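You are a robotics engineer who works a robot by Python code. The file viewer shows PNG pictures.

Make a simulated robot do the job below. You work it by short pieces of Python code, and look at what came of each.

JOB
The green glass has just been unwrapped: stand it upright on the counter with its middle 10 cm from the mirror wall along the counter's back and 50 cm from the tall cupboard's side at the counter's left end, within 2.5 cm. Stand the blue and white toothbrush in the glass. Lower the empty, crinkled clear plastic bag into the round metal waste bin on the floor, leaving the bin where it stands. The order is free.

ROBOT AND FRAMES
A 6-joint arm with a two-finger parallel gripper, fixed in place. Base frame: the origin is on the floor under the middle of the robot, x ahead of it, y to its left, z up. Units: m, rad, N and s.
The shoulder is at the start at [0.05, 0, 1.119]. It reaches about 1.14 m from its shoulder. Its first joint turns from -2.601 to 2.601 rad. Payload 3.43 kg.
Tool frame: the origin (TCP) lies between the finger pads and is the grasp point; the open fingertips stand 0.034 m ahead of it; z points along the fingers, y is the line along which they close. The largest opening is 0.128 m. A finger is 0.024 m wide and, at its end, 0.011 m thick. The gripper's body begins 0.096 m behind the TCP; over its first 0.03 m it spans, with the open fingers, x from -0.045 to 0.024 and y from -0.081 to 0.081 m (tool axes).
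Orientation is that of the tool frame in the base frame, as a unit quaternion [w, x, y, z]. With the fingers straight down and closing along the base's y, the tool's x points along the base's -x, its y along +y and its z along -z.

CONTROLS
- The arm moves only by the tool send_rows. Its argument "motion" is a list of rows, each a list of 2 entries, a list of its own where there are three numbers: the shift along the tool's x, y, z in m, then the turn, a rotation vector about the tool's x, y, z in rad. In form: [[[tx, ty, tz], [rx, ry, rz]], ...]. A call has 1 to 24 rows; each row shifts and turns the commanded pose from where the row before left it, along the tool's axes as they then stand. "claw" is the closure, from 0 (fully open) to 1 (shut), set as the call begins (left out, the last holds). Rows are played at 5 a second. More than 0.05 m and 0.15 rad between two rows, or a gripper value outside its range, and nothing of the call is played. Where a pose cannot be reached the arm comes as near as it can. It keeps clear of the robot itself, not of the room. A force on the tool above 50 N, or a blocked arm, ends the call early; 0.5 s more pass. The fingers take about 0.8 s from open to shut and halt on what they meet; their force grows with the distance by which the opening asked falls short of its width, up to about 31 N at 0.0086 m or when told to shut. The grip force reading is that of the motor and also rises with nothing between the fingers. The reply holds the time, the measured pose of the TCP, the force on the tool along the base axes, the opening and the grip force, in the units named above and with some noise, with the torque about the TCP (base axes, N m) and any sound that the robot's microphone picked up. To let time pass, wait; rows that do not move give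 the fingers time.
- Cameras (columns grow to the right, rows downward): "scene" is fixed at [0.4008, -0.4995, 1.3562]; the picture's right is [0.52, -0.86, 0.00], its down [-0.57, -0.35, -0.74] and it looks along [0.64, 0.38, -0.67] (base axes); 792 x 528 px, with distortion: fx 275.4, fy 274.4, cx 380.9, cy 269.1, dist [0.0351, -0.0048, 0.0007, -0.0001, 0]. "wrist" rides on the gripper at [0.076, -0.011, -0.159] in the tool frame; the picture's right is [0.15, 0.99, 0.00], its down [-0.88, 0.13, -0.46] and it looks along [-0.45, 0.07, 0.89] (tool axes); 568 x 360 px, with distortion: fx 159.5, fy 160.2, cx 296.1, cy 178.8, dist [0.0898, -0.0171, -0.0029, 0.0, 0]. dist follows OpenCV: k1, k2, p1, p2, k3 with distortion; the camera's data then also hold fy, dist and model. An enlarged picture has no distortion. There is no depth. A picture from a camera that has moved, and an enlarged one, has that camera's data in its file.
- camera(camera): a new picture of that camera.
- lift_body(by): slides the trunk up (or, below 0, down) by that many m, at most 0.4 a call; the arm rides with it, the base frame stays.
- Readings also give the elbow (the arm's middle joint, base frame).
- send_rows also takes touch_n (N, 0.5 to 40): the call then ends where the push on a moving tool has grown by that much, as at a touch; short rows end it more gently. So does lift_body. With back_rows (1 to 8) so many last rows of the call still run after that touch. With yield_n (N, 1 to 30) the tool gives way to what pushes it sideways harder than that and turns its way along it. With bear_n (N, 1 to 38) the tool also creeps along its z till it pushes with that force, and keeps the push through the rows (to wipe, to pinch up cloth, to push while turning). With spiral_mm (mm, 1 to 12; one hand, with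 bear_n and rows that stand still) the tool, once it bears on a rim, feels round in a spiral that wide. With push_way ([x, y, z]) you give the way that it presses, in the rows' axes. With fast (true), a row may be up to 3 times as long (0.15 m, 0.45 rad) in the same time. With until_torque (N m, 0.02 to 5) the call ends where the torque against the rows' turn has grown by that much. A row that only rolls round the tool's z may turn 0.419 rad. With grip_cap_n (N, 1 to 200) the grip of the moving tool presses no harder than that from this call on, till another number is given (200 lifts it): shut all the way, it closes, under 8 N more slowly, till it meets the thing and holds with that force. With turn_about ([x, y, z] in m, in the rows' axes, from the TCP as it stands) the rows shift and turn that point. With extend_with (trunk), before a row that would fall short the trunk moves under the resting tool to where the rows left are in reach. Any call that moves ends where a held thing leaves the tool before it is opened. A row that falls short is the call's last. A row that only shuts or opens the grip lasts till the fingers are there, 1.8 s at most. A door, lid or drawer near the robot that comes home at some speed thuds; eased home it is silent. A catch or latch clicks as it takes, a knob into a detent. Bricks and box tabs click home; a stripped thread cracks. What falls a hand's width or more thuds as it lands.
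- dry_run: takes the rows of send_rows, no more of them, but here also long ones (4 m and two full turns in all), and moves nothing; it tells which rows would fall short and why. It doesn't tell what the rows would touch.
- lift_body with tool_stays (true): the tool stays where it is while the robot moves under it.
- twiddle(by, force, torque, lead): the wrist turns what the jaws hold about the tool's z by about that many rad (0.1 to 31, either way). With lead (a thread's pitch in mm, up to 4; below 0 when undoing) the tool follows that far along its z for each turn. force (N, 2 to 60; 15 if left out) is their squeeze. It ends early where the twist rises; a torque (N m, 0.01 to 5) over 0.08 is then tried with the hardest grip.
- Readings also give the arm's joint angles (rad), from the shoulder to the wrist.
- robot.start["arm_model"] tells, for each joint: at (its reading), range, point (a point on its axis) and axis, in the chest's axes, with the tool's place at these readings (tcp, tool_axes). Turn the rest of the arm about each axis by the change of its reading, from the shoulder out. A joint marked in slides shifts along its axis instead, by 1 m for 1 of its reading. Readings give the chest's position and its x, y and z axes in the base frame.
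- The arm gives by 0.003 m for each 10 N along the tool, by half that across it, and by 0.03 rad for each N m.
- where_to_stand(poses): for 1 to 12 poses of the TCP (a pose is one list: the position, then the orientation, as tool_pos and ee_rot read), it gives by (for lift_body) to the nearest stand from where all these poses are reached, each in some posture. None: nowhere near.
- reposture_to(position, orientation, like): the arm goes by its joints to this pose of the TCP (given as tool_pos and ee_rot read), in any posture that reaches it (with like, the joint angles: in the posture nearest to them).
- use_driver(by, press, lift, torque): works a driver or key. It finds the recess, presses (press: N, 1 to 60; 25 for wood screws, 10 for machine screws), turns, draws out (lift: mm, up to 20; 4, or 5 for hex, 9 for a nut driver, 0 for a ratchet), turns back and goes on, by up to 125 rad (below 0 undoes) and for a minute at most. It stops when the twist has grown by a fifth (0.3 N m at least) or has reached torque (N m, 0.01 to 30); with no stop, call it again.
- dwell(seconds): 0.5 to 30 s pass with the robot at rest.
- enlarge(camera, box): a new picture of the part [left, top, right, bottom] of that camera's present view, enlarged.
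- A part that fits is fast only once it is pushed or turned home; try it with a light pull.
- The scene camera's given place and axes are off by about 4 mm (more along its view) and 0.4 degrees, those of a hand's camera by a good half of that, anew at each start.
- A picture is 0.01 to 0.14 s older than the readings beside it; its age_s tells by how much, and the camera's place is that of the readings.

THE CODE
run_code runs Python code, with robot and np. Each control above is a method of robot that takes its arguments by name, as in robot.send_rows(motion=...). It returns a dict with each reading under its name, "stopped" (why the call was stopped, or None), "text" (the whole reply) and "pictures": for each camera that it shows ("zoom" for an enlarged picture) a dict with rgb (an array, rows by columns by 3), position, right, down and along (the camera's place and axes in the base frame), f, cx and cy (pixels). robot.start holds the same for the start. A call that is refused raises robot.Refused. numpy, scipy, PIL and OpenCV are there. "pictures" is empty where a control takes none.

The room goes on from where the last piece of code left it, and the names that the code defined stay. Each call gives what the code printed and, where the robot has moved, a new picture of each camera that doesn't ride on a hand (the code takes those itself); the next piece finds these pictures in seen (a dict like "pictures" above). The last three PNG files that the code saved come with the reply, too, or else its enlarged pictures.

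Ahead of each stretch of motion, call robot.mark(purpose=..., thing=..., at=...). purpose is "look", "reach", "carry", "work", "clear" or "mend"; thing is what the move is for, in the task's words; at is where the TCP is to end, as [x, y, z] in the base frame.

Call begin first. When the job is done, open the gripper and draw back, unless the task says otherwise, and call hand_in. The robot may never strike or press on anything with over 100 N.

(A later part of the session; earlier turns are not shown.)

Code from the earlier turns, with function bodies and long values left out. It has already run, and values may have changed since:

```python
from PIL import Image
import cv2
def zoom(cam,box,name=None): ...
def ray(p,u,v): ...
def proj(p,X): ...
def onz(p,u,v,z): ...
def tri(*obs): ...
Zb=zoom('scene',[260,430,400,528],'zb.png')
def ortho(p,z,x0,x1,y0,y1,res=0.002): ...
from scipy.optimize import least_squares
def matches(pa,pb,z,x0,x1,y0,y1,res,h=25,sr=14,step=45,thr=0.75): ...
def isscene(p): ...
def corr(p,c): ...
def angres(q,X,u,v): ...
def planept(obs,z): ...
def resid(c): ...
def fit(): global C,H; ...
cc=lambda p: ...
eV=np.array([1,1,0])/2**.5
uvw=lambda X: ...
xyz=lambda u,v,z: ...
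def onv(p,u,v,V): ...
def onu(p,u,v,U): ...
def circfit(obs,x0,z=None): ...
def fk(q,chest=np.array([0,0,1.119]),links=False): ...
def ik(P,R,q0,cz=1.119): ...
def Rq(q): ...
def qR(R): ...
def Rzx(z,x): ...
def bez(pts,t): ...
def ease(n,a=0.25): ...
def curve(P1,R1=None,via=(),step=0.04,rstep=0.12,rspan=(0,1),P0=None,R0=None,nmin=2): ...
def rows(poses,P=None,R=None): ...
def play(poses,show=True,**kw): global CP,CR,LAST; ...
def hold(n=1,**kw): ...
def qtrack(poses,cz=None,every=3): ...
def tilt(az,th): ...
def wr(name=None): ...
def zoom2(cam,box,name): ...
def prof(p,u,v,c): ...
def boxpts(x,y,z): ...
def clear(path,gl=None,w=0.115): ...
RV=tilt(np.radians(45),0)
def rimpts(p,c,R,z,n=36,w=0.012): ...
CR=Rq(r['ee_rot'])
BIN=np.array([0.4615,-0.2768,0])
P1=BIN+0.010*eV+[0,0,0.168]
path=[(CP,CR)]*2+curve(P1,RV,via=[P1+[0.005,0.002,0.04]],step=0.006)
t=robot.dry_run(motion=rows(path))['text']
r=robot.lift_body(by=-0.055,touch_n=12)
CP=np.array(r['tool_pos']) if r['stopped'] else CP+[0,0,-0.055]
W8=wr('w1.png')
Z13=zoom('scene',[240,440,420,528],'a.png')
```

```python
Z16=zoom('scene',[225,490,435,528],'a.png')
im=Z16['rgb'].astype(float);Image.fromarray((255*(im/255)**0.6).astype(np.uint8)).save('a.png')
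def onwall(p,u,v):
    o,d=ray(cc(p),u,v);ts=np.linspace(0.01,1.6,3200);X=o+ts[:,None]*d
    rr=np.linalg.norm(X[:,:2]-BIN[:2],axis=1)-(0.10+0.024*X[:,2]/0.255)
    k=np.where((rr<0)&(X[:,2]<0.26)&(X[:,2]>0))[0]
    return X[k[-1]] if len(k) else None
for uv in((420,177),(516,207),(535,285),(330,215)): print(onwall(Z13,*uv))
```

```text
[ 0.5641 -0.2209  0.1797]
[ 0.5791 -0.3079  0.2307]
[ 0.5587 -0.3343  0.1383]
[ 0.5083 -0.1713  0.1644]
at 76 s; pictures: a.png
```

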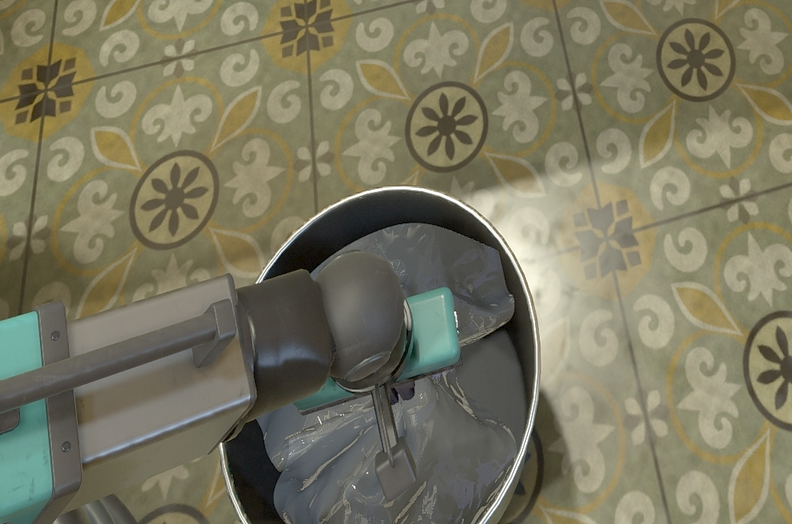

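```python
robot.mark(purpose='clear',thing='clear plastic bag',at=[CP[0],CP[1],0.45])
CR=Rq(r['ee_rot'])
r=hold(3,claw=0.5)
W8=wr('w1.png')
Z16=zoom('scene',[240,440,420,528])
im=Z16['rgb'].astype(float);Image.fromarray((255*(im/255)**0.6).astype(np.uint8)).save('a.png')
```

```text
clock: 77.5
tool_pos: [0.4698, -0.2707, 0.1491]
ee_rot: [0.001, -0.384, 0.923, -0.003]
contact_force: [0.3, -0.3, -0.4]
mean force: [0.74, 0.14, -0.06]
wrist_torque: [-0.02, -0.03, 0.0]
gripper_width: 0.0634
grip_force: 0.0
joint angles: [0.572, 0.955, 0.0, 0.089, -0.003, -0.948, -1.358]
elbow: [0.3992, -0.2257, 0.4519]
joints allow a turn about the tool's z of: [4.363, -1.571]
trunk travel left (down, up): [-0.225, 0.485]
chest position: [-0.0005, 0.0001, 0.7486]
chest axes: [[1.0, 0.0, 0.0001], [0.0, 1.0, 0.0], [-0.0001, 0.0, 1.0]]
stops so far: 1, the hardest at 77 N
err [ 0.0002 -0.0001  0.    ] [-0.0018 -0.0008 -0.    ]
at 78 s; pictures: scene, w1.png, a.png
```

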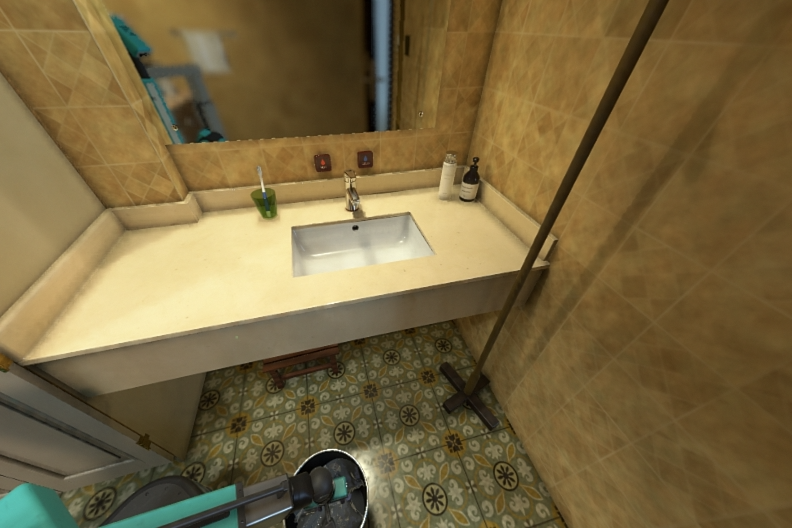

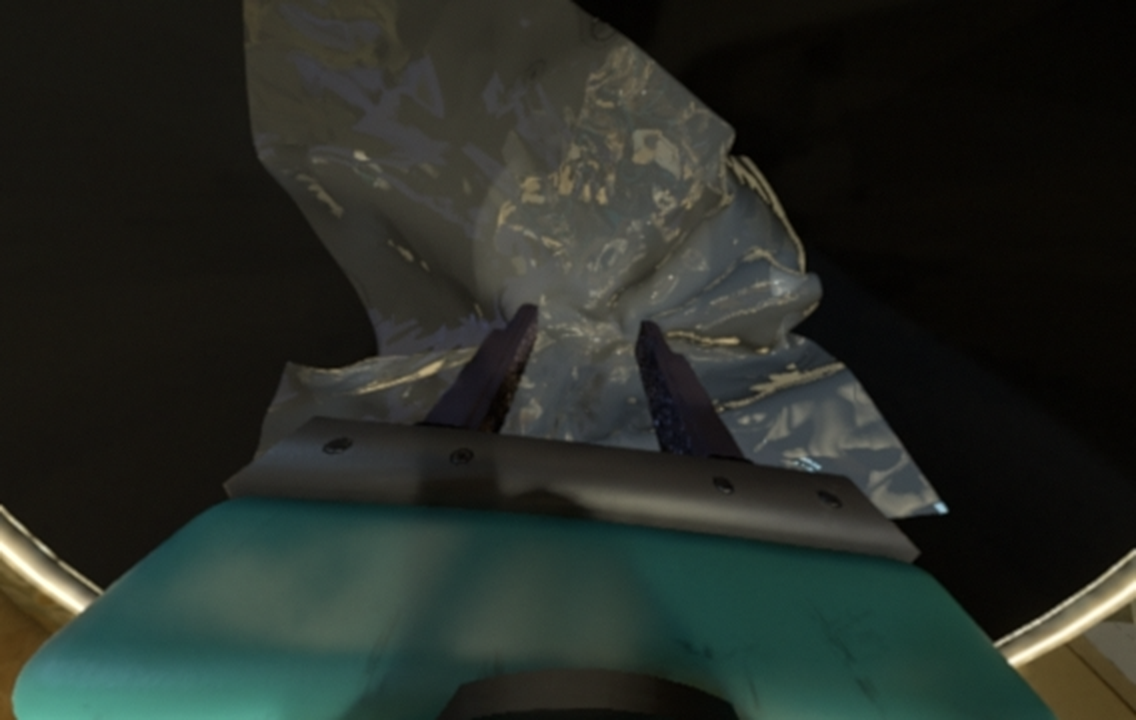

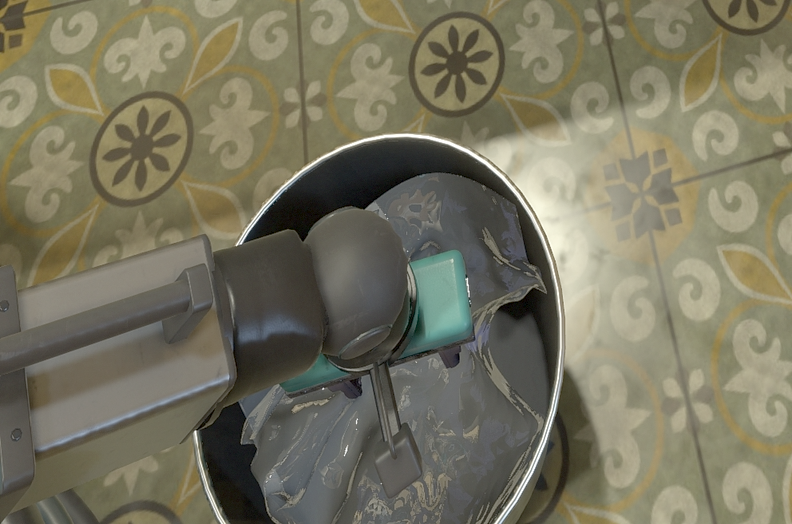

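```python
PU=np.array([CP[0],CP[1],0.46])
path=curve(PU,step=0.022)
t=robot.dry_run(motion=rows(path))['text'];print(len(path),t)
if 'every row' not in t:
    PU=np.array([CP[0]+0.03,CP[1]-0.012,0.46])
    path=curve(PU,via=[CP+[0,0,0.15],CP+[0,0,0.22]],step=0.022)
    t=robot.dry_run(motion=rows(path))['text'];print(len(path),t)
if 'every row' in t:
    robot.mark(purpose='clear',thing='clear plastic bag',at=PU.tolist())
    r=play(path)
W9=zoom2('wrist',[185,10,425,200],'b.png')
Z16=zoom('scene',[240,420,420,528])
im=Z16['rgb'].astype(float);Image.fromarray((255*(im/255)**0.6).astype(np.uint8)).save('a.png')
```

```text
18 would fall short: row 12, 13, 14, 16 (row 12: joint 3 at its end (1 is at the shoulder); short by 0.019 m and 0.0 rad; the last pose is in reach with the trunk moved by 0.15 m; with extend_with the robot looks for a place from which the rows are in reach)
18 every row is in reach
clock: 81.4
tool_pos: [0.4995, -0.2814, 0.4603]
ee_rot: [0.001, -0.384, 0.923, -0.003]
contact_force: [0.1, 0.2, -0.4]
wrist_torque: [0.0, -0.01, -0.01]
gripper_width: 0.0647
grip_force: 0.0
joint angles: [0.557, 1.491, 0.0, 0.012, -0.003, -1.487, -1.344]
elbow: [0.4151, -0.2286, 0.716]
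joints allow a turn about the tool's z of: [4.363, -1.571]
trunk travel left (down, up): [-0.225, 0.485]
chest position: [-0.0005, 0.0001, 0.7486]
chest axes: [[1.0, 0.0, 0.0001], [0.0, 1.0, 0.0], [-0.0001, 0.0, 1.0]]
stops so far: 1, the hardest at 77 N
err [-0.0001  0.0012  0.0003] [-0.0018 -0.0008 -0.    ]
at 81 s; pictures: scene, b.png, a.png
```

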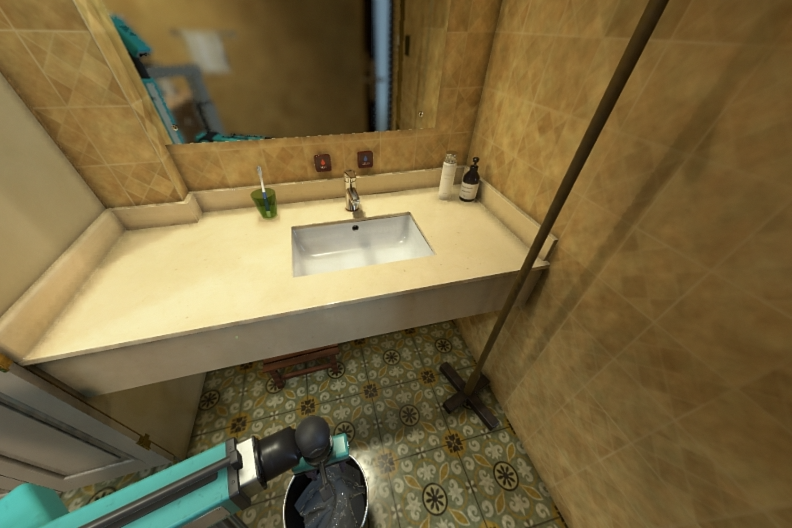

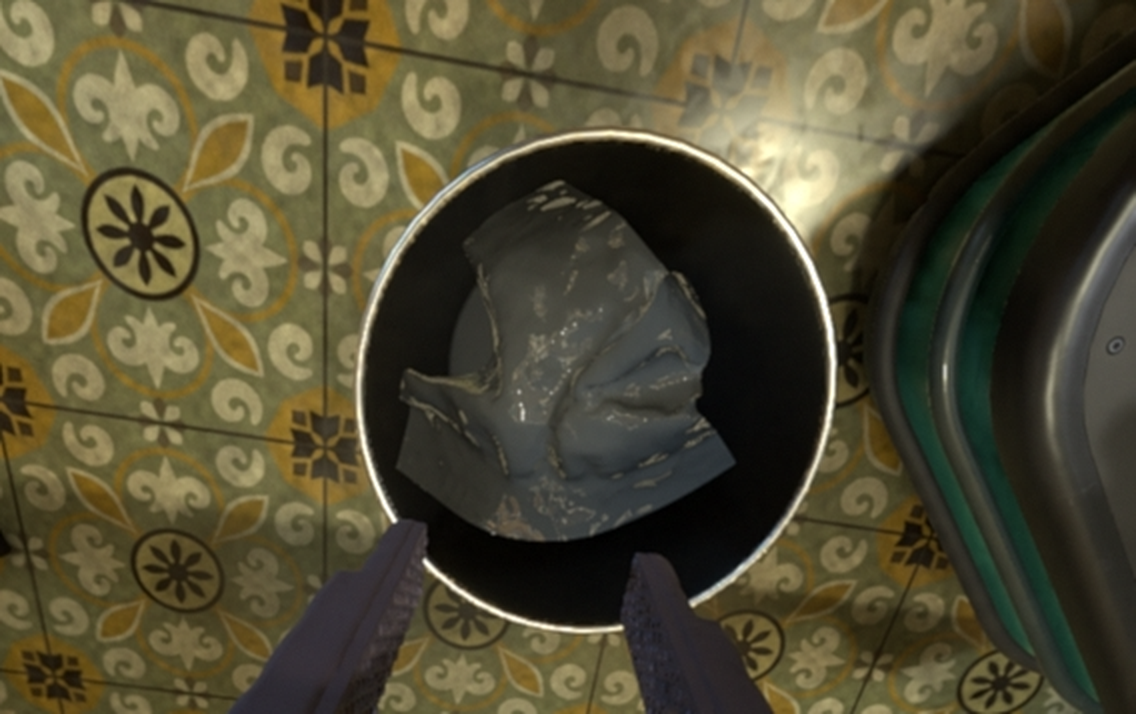

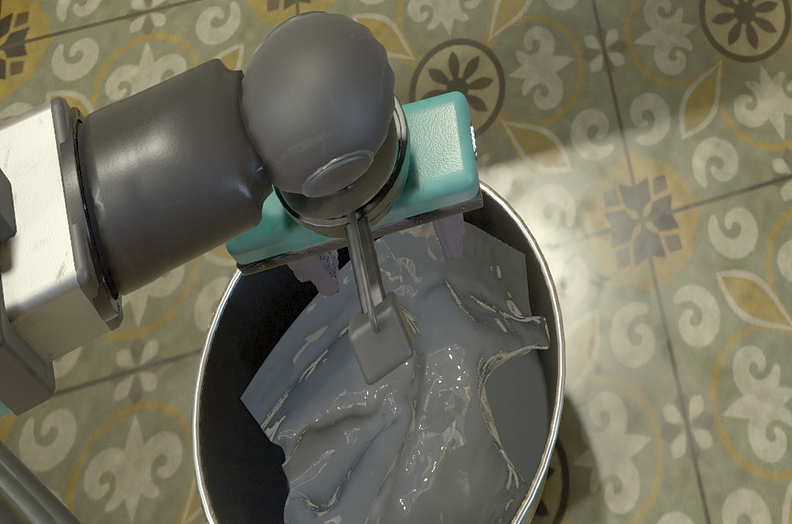

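```python
for uv in((560,181),(397,467),(736,463),(405,370),(550,540)): print('bag edge',onwall(W9,*uv))
L=rimpts(W9,BIN,0.126,0.2547,n=72,w=0.014)
print('bin',least_squares(lambda x:[np.linalg.norm(onz(cc(W9),u,v,0.2547)[:2]-x[:2])-x[2] for u,v in L],[0.46,-0.27,0.126],loss='cauchy',f_scale=0.001).x)
Z17=zoom('scene',[226,178,306,231]);im=Z17['rgb'].copy()
a=np.linspace(0,2*np.pi,40);T=xyz(-0.051+0.5,1.045-0.1,0)
for R_,z in((0.0418,H+0.0985),(0.0265,H)):
    for uv in proj(cc(Z17),np.stack([T[0]+R_*np.cos(a),T[1]+R_*np.sin(a),np.full(40,z)],1)): cv2.circle(im,(int(uv[0]),int(uv[1])),2,(255,0,0),-1)
Image.fromarray(im).save('a.png')
Z18=zoom('scene',[0,80,560,400],'b.png')
```

```text
bag edge [ 0.4066 -0.3811  0.191 ]
bag edge [ 0.5742 -0.3198  0.2213]
bag edge [ 0.4002 -0.1787  0.1667]
bag edge [ 0.5428 -0.3601  0.1751]
bag edge [ 0.5434 -0.1999  0.1315]
bin [ 0.4619 -0.2763  0.1268]
at 81 s; pictures: a.png, b.png
```

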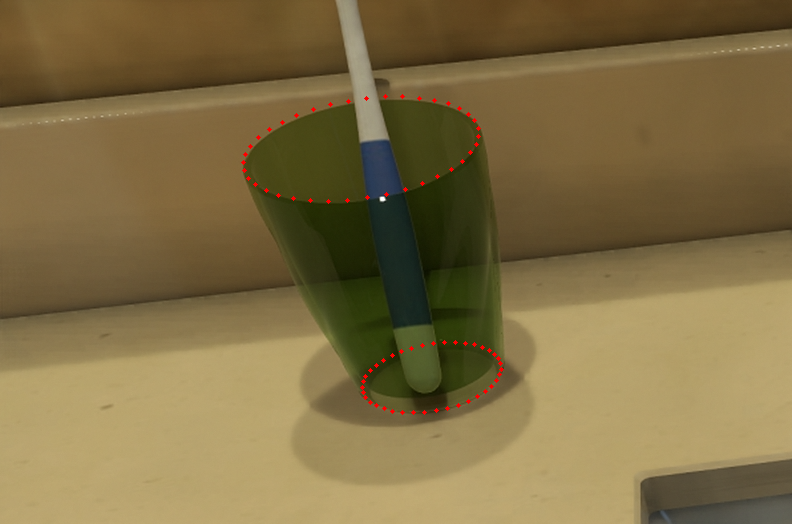

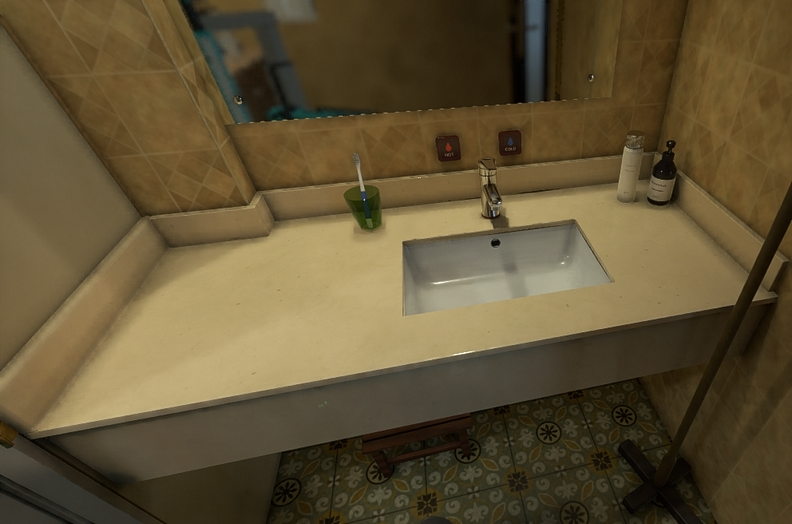

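```python
PU=CP+[0.004,-0.002,0.09]
robot.mark(purpose='clear',thing='round metal waste bin',at=PU.tolist())
r=play(curve(PU,step=0.025),claw=0,grip_cap_n=200)
W9=zoom2('wrist',[205,30,405,190],'b.png')
```

```text
clock: 82.9
tool_pos: [0.5052, -0.2836, 0.5493]
ee_rot: [-0.001, -0.384, 0.923, -0.004]
contact_force: [0.2, -0.1, 0.0]
wrist_torque: [0.0, 0.01, 0.01]
gripper_width: 0.1275
grip_force: 0.0
joint angles: [0.553, 1.66, 0.0, 0.017, -0.007, -1.655, -1.34]
elbow: [0.4241, -0.2279, 0.7877]
joints allow a turn about the tool's z of: [4.363, -1.571]
trunk travel left (down, up): [-0.225, 0.485]
chest position: [-0.0005, 0.0001, 0.7486]
chest axes: [[1.0, 0.0, 0.0001], [0.0, 1.0, 0.0], [-0.0001, 0.0, 1.0]]
stops so far: 1, the hardest at 77 N
err [ 0.0016  0.001  -0.0007] [-0.0052  0.0022 -0.    ]
at 83 s; pictures: scene, b.png
```

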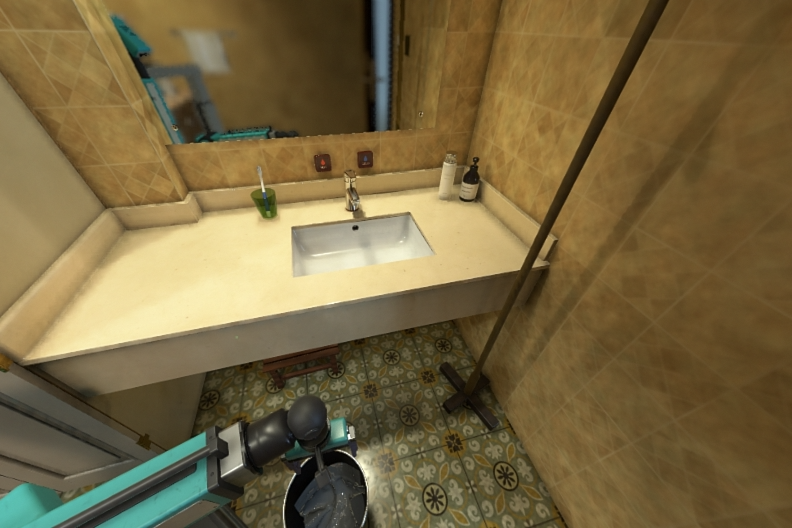

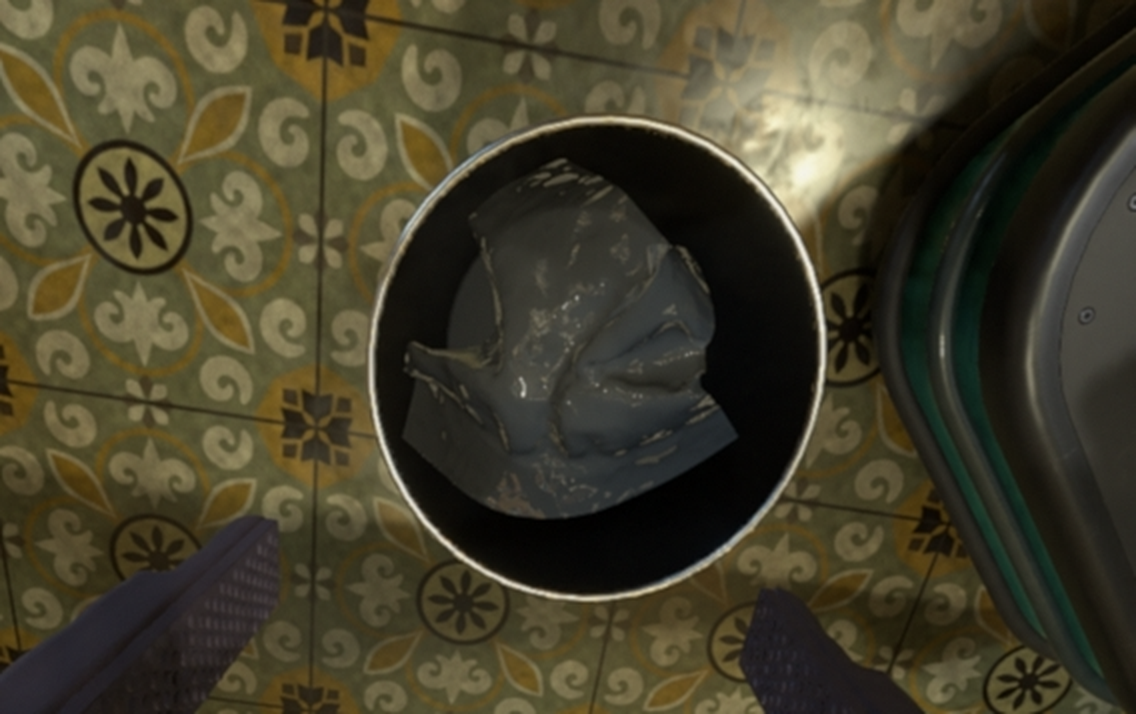

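Request:
hand_in()

```text
Handed in.
```

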